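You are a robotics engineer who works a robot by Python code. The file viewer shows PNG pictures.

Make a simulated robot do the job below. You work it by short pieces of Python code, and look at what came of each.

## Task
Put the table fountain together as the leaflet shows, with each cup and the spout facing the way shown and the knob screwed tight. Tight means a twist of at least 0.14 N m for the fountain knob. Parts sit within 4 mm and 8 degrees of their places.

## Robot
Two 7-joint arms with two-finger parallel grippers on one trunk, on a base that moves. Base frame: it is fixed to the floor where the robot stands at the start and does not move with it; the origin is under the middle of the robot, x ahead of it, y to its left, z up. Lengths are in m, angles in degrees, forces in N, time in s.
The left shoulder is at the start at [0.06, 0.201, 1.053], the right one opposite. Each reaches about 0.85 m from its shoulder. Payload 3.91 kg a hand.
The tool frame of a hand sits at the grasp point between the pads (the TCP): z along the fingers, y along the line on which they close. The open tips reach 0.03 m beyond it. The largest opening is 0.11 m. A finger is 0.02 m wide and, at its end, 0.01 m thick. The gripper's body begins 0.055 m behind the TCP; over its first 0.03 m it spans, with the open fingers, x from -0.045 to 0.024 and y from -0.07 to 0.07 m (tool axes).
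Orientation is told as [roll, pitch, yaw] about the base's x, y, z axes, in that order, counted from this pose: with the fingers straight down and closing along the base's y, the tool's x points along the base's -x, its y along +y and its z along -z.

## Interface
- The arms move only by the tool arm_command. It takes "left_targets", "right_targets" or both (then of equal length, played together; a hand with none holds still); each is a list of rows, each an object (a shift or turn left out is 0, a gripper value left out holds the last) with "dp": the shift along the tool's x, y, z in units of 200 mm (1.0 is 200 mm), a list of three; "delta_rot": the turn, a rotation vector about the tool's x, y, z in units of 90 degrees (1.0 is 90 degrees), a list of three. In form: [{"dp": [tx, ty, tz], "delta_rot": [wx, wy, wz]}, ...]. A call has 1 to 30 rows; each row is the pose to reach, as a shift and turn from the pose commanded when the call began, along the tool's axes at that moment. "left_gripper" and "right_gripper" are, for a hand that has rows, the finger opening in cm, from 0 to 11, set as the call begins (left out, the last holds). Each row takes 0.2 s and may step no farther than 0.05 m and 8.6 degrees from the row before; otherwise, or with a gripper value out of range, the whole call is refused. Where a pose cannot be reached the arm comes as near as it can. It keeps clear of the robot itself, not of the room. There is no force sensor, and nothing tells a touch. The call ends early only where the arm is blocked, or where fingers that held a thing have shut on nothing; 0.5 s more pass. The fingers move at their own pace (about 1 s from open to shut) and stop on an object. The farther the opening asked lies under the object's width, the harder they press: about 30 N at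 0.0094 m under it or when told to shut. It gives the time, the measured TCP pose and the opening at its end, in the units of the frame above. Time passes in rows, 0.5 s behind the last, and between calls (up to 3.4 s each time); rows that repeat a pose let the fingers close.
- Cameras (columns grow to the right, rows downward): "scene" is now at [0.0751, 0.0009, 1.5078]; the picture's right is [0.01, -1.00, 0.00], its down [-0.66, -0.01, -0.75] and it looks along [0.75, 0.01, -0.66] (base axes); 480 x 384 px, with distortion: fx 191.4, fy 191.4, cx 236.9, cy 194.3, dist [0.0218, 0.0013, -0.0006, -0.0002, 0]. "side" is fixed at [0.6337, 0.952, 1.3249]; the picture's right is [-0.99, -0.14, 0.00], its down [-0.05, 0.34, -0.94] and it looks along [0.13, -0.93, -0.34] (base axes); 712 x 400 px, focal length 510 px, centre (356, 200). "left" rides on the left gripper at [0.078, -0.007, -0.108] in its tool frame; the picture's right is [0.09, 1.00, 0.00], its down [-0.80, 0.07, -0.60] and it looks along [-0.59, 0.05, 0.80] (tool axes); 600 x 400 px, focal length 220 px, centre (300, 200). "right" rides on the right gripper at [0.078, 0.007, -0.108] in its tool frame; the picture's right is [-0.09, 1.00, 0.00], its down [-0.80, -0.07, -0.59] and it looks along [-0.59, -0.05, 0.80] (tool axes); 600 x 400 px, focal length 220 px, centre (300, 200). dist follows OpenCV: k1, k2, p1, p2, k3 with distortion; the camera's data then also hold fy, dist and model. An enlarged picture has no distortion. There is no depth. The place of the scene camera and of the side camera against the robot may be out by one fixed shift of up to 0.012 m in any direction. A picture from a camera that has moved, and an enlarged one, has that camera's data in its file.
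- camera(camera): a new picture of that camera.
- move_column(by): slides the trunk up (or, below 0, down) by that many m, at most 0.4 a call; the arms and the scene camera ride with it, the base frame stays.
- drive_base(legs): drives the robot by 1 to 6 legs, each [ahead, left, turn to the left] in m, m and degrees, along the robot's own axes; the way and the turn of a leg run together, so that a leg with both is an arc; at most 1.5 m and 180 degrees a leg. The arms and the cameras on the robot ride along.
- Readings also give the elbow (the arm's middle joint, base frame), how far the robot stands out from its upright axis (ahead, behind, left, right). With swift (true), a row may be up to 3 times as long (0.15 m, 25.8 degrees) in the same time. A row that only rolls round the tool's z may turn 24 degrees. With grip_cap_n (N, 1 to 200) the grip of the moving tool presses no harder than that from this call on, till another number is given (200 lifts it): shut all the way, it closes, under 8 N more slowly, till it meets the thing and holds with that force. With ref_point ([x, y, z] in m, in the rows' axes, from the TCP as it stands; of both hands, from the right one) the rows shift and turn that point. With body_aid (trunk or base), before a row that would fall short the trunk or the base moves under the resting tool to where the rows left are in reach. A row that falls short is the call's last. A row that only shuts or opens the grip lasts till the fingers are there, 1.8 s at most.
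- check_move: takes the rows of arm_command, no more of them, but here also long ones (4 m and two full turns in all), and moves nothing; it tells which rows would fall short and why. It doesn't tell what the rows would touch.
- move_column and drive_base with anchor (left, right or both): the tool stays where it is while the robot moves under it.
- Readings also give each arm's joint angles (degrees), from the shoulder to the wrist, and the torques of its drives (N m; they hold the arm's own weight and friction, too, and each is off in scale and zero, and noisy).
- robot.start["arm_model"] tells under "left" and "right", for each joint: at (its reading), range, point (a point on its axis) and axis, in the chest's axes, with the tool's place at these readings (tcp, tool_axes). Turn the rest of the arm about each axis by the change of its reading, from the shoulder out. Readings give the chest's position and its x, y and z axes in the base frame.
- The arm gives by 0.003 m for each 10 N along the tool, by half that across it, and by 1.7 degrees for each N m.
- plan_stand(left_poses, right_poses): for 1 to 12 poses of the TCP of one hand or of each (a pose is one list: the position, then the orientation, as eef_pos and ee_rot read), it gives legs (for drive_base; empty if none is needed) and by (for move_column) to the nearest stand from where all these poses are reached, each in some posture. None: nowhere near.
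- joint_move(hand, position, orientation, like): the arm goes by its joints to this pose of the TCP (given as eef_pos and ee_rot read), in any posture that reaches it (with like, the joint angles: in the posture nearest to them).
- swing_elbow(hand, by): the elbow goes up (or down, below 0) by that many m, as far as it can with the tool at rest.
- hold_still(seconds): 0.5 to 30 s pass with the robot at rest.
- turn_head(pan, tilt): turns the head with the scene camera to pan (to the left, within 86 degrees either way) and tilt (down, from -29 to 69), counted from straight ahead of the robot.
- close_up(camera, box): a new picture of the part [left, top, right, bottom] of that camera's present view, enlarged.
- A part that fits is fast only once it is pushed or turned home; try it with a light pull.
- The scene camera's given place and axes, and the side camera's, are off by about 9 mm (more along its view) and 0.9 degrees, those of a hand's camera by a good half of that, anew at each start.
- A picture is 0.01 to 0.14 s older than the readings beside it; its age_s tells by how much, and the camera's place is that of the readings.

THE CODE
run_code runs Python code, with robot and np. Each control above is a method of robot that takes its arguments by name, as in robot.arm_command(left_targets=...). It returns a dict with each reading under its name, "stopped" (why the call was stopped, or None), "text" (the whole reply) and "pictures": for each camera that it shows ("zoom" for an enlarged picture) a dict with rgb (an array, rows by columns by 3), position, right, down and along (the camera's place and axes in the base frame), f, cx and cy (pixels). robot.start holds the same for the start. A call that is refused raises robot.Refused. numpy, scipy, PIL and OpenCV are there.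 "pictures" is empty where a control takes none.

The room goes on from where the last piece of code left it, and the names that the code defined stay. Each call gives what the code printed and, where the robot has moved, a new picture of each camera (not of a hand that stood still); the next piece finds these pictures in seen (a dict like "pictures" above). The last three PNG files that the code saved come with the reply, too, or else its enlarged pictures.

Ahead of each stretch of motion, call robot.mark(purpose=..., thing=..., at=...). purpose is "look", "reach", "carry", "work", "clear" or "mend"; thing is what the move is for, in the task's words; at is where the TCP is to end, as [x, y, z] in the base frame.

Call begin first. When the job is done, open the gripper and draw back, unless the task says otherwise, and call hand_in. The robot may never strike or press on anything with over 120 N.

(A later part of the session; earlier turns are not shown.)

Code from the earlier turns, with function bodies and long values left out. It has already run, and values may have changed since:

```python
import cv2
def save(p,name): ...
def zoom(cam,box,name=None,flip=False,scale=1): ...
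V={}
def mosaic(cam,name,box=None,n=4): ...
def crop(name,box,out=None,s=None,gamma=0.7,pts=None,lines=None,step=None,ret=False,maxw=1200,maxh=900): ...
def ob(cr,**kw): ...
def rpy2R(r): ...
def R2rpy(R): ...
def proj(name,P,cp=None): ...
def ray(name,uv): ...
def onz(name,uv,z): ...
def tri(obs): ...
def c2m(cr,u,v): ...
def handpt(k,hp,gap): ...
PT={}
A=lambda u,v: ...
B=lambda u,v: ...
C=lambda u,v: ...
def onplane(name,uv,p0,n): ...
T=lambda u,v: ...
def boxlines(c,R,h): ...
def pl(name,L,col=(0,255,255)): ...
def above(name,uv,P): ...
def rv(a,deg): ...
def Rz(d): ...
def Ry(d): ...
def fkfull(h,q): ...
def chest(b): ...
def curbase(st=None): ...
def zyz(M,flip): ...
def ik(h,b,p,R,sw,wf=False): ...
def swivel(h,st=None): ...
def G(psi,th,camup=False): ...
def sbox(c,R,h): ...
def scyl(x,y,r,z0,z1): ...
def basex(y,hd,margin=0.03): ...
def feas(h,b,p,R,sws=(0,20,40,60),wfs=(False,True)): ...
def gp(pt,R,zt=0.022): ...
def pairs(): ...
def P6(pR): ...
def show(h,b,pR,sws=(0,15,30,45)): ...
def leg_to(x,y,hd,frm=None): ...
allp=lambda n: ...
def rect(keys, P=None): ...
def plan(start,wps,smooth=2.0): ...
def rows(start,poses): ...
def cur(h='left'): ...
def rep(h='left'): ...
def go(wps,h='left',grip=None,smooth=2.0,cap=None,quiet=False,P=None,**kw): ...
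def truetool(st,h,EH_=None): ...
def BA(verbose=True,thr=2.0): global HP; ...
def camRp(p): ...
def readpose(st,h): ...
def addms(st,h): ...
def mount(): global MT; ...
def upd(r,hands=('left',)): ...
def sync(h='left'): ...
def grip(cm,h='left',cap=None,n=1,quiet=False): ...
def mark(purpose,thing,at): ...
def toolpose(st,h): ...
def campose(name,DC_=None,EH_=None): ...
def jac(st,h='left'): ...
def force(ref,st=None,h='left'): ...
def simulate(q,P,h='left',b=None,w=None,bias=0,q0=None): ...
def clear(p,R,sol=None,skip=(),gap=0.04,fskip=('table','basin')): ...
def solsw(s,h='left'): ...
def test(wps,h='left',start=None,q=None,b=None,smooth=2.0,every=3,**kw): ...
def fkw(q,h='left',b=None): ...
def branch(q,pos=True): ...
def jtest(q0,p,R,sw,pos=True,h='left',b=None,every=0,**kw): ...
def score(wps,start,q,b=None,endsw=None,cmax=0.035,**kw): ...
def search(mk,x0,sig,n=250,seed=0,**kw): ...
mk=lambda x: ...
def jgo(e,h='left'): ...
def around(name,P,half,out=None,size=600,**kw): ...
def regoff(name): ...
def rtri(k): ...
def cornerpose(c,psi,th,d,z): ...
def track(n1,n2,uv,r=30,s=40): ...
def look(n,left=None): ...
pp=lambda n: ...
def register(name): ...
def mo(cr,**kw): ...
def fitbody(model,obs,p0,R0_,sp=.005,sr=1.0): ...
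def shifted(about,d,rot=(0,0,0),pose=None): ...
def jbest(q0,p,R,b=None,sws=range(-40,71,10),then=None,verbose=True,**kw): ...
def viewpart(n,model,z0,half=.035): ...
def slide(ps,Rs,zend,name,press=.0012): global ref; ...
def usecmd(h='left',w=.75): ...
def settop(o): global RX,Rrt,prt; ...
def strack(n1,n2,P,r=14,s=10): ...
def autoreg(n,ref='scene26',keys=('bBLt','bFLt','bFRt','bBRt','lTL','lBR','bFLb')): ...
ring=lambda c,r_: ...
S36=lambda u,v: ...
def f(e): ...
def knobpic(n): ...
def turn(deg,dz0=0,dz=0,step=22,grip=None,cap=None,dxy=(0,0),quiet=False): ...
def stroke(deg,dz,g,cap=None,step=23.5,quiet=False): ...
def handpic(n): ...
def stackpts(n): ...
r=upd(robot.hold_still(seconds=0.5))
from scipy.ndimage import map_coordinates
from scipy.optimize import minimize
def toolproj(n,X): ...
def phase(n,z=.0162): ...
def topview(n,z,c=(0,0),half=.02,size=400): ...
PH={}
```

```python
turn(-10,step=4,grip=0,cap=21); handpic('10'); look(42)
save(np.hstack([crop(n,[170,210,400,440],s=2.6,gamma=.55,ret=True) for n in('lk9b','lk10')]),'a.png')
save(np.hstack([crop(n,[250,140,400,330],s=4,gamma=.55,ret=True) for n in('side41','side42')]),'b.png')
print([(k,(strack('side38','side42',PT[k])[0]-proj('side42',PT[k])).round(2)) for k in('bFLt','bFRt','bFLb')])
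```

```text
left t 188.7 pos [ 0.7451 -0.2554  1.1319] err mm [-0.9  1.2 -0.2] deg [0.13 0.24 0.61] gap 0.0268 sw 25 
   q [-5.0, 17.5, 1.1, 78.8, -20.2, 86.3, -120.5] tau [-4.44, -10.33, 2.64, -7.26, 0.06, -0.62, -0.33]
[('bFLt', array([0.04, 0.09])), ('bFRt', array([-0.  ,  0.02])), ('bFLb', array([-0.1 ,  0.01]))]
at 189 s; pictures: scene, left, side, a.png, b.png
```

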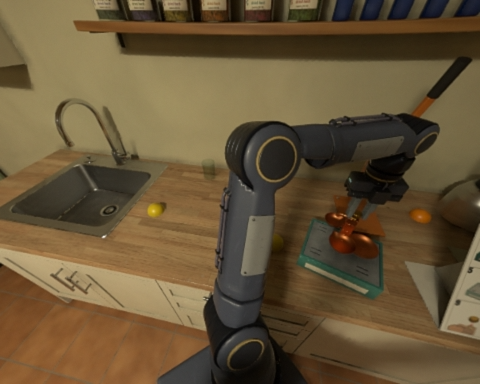

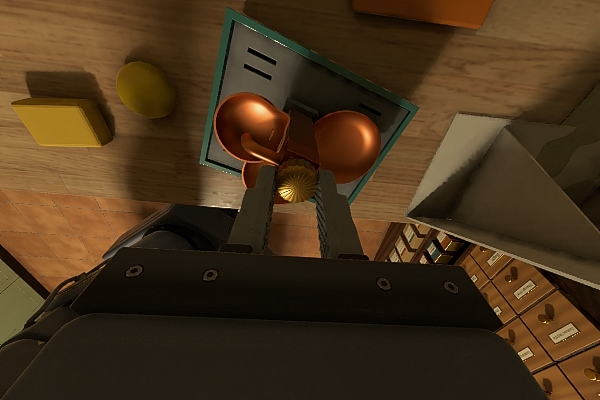

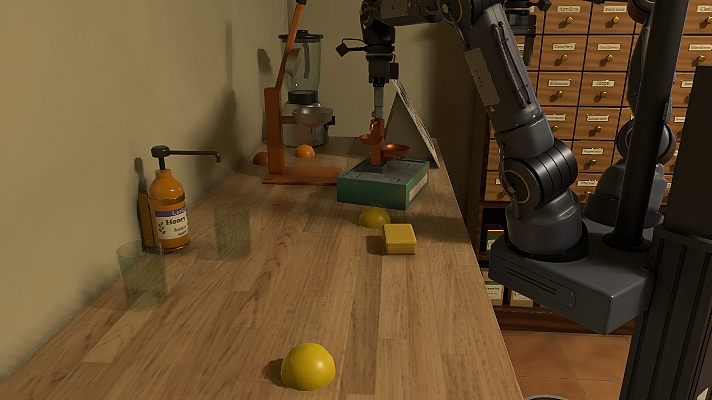

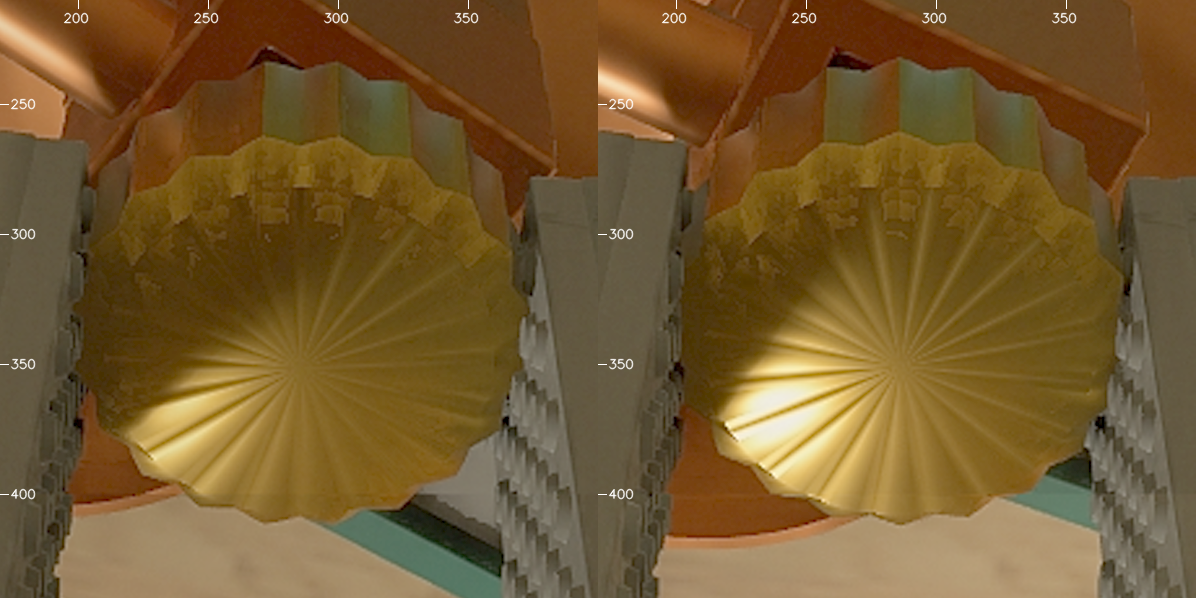

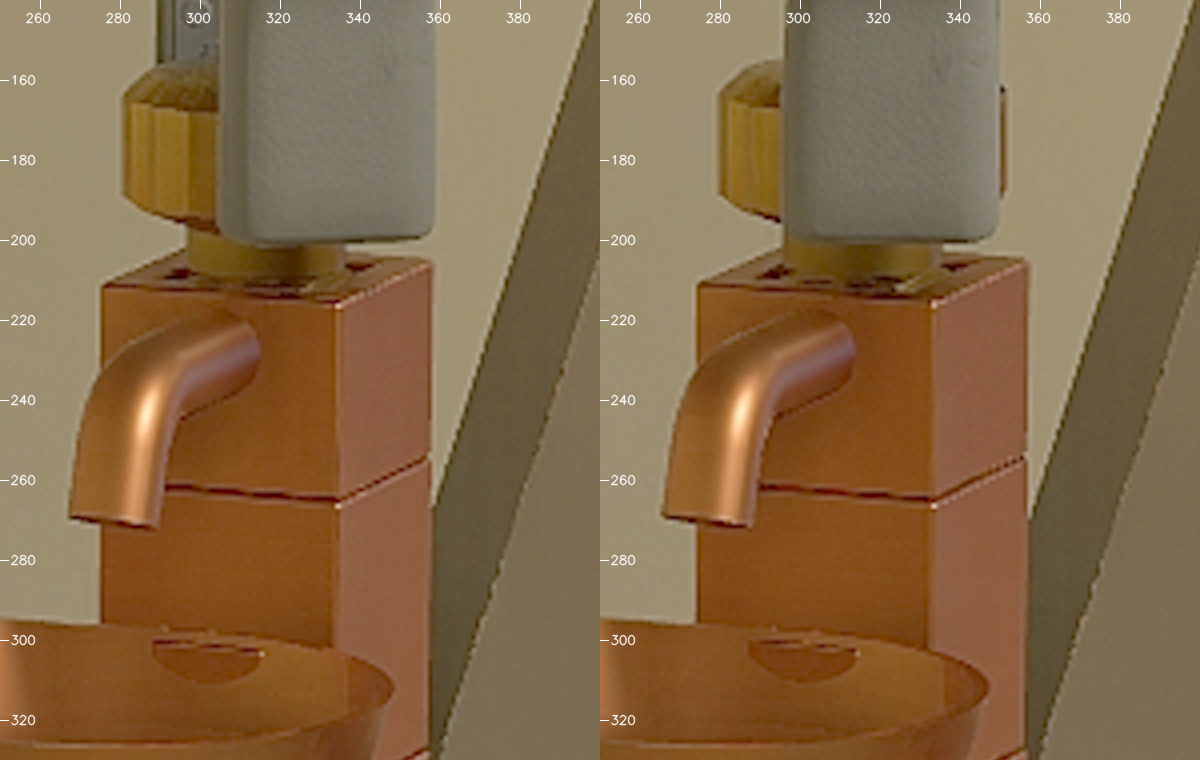

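```python
p,R=cur(); kc_=p+R@[.0023,0,.02]
p1,R1=shifted(kc_,np.array([-.0015,0,0]),(0,0,6.0))
mark('work','knob',p1)
go([(p1,R1,.4)],smooth=1)
mark('clear','knob',[.66,-.10,1.22])
grip(5.0,quiet=True)
HELD=np.zeros((0,4)); Wz=[(p1+[0,0,.04],R1,.6),(p1+[0,.01,.075],R1),([.70,-.10,1.22],Rz(25)@R1)]
test(Wz,gap=.05,every=0); go(Wz)
look(43); autoreg('scene43')
crop('side43',[170,120,560,560],'a.png',s=2.1,gamma=.55,pts=stackpts('side43'))
crop('scene43',[80,170,660,720],'b.png',s=1.7,gamma=.55,pts=stackpts('scene43'))
```

```text
left t 189.8 pos [ 0.7451 -0.2565  1.1319] err mm [ 0.5  0.3 -0.2] deg [ 0.44  0.04 -0.27] gap 0.0265 sw 24 
   q [-5.8, 17.5, 0.5, 78.9, -20.3, 86.3, -115.1] tau [-3.96, -10.82, 2.12, -6.91, 0.27, -0.27, 0.07]
8 rows; worst (0.009, 'F:riser') 0 joint margin 14 end [  -4.   -7.   -3.   86.  -21.  101. -101.] sw 34
left t 192.6 pos [ 0.7    -0.0995  1.2189] err mm [ 0.   0.5 -1.1] deg [-0.05 -0.19  0.2 ] gap 0.0497 sw 33 
   q [-4.0, -7.5, -2.7, 86.4, -20.8, 100.6, -100.5] tau [-1.63, -3.83, 2.09, -6.38, -0.12, 0.13, 0.06]
scene43 ['bFLt', 'bFRt', 'bBRt', 'lTL', 'lBR', 'bFLb']
reg scene43 [-0.1 -0.2 -0.2] [0.   0.01 0.01] max res 0.5
a.png side43 origin 170 120 scale 2.1
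b.png scene43 origin 80 170 scale 1.7
at 193 s; pictures: scene, left, side, a.png, b.png
```

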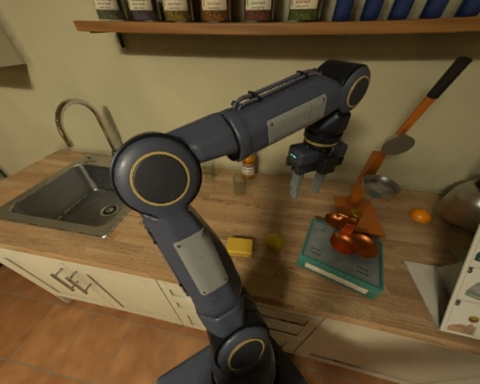

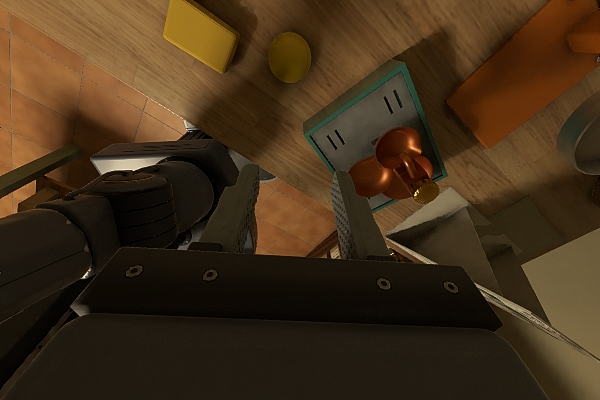

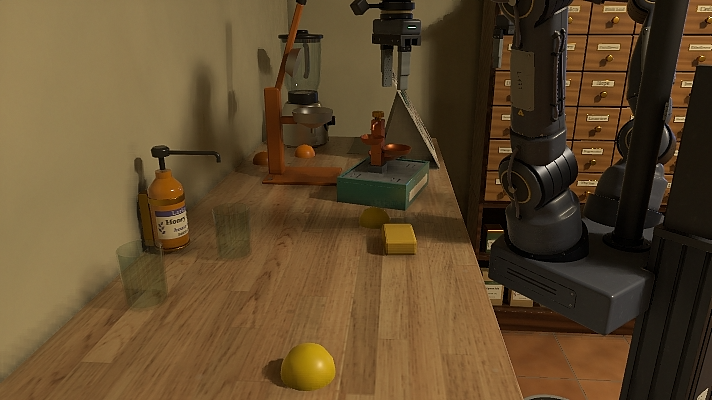

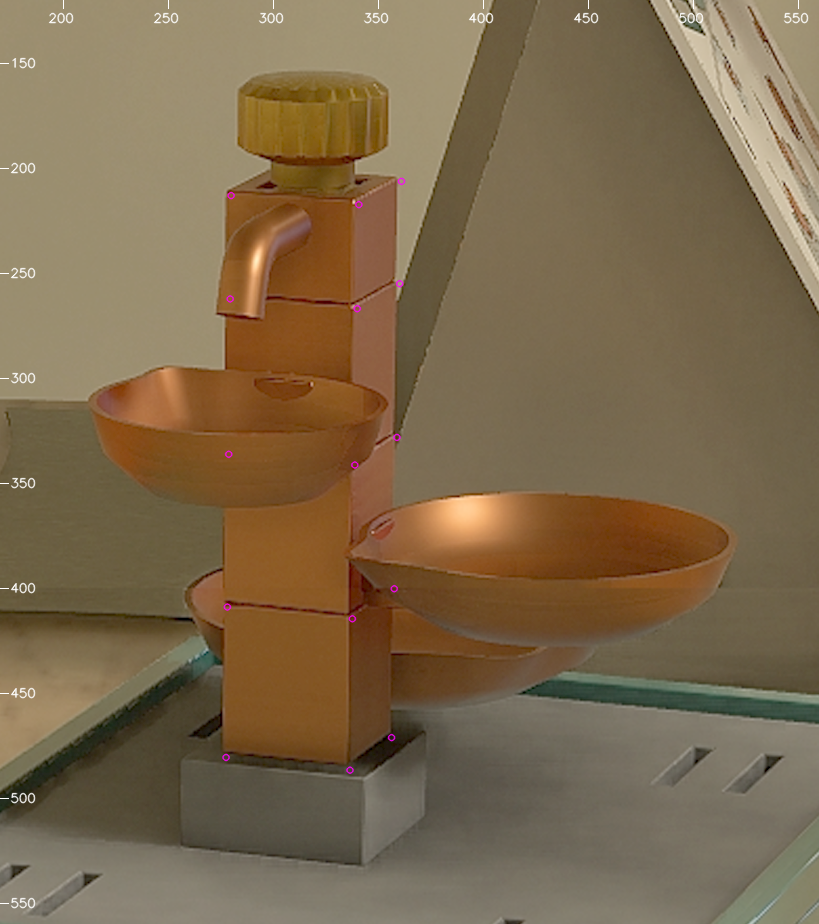

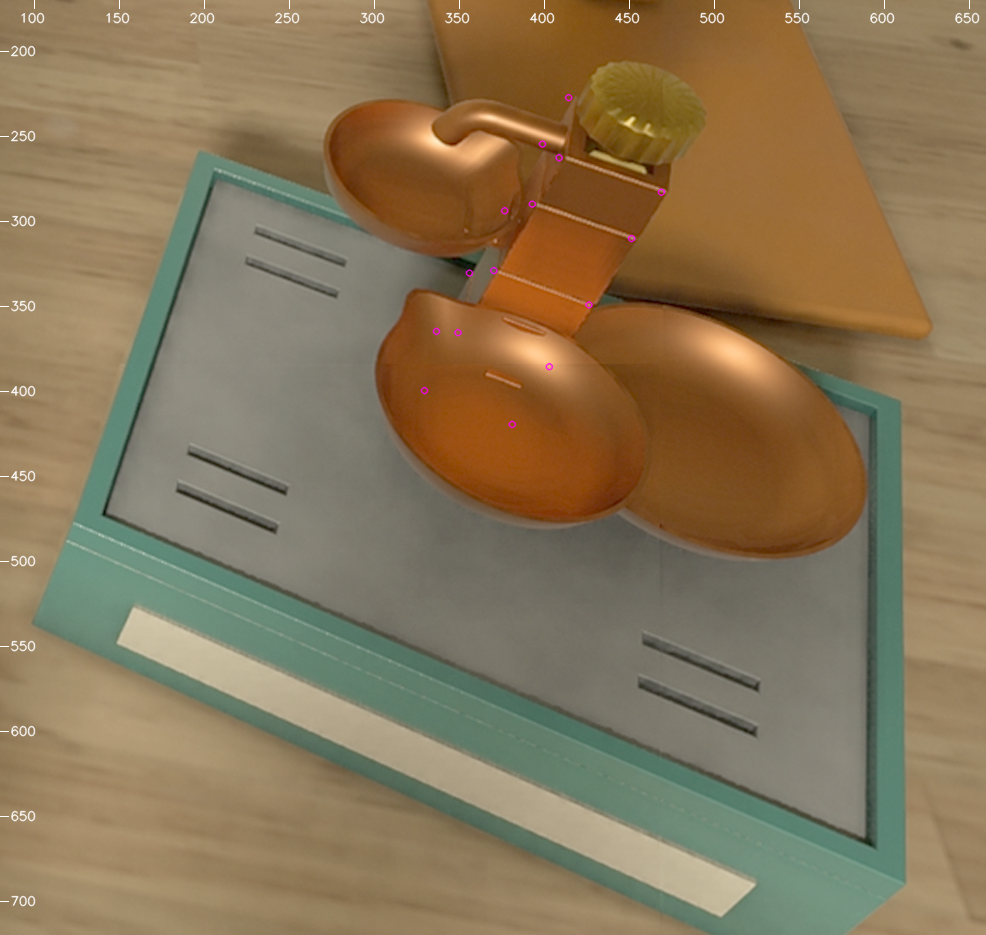

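Request:
hand_in()

```text
Handed in.
```

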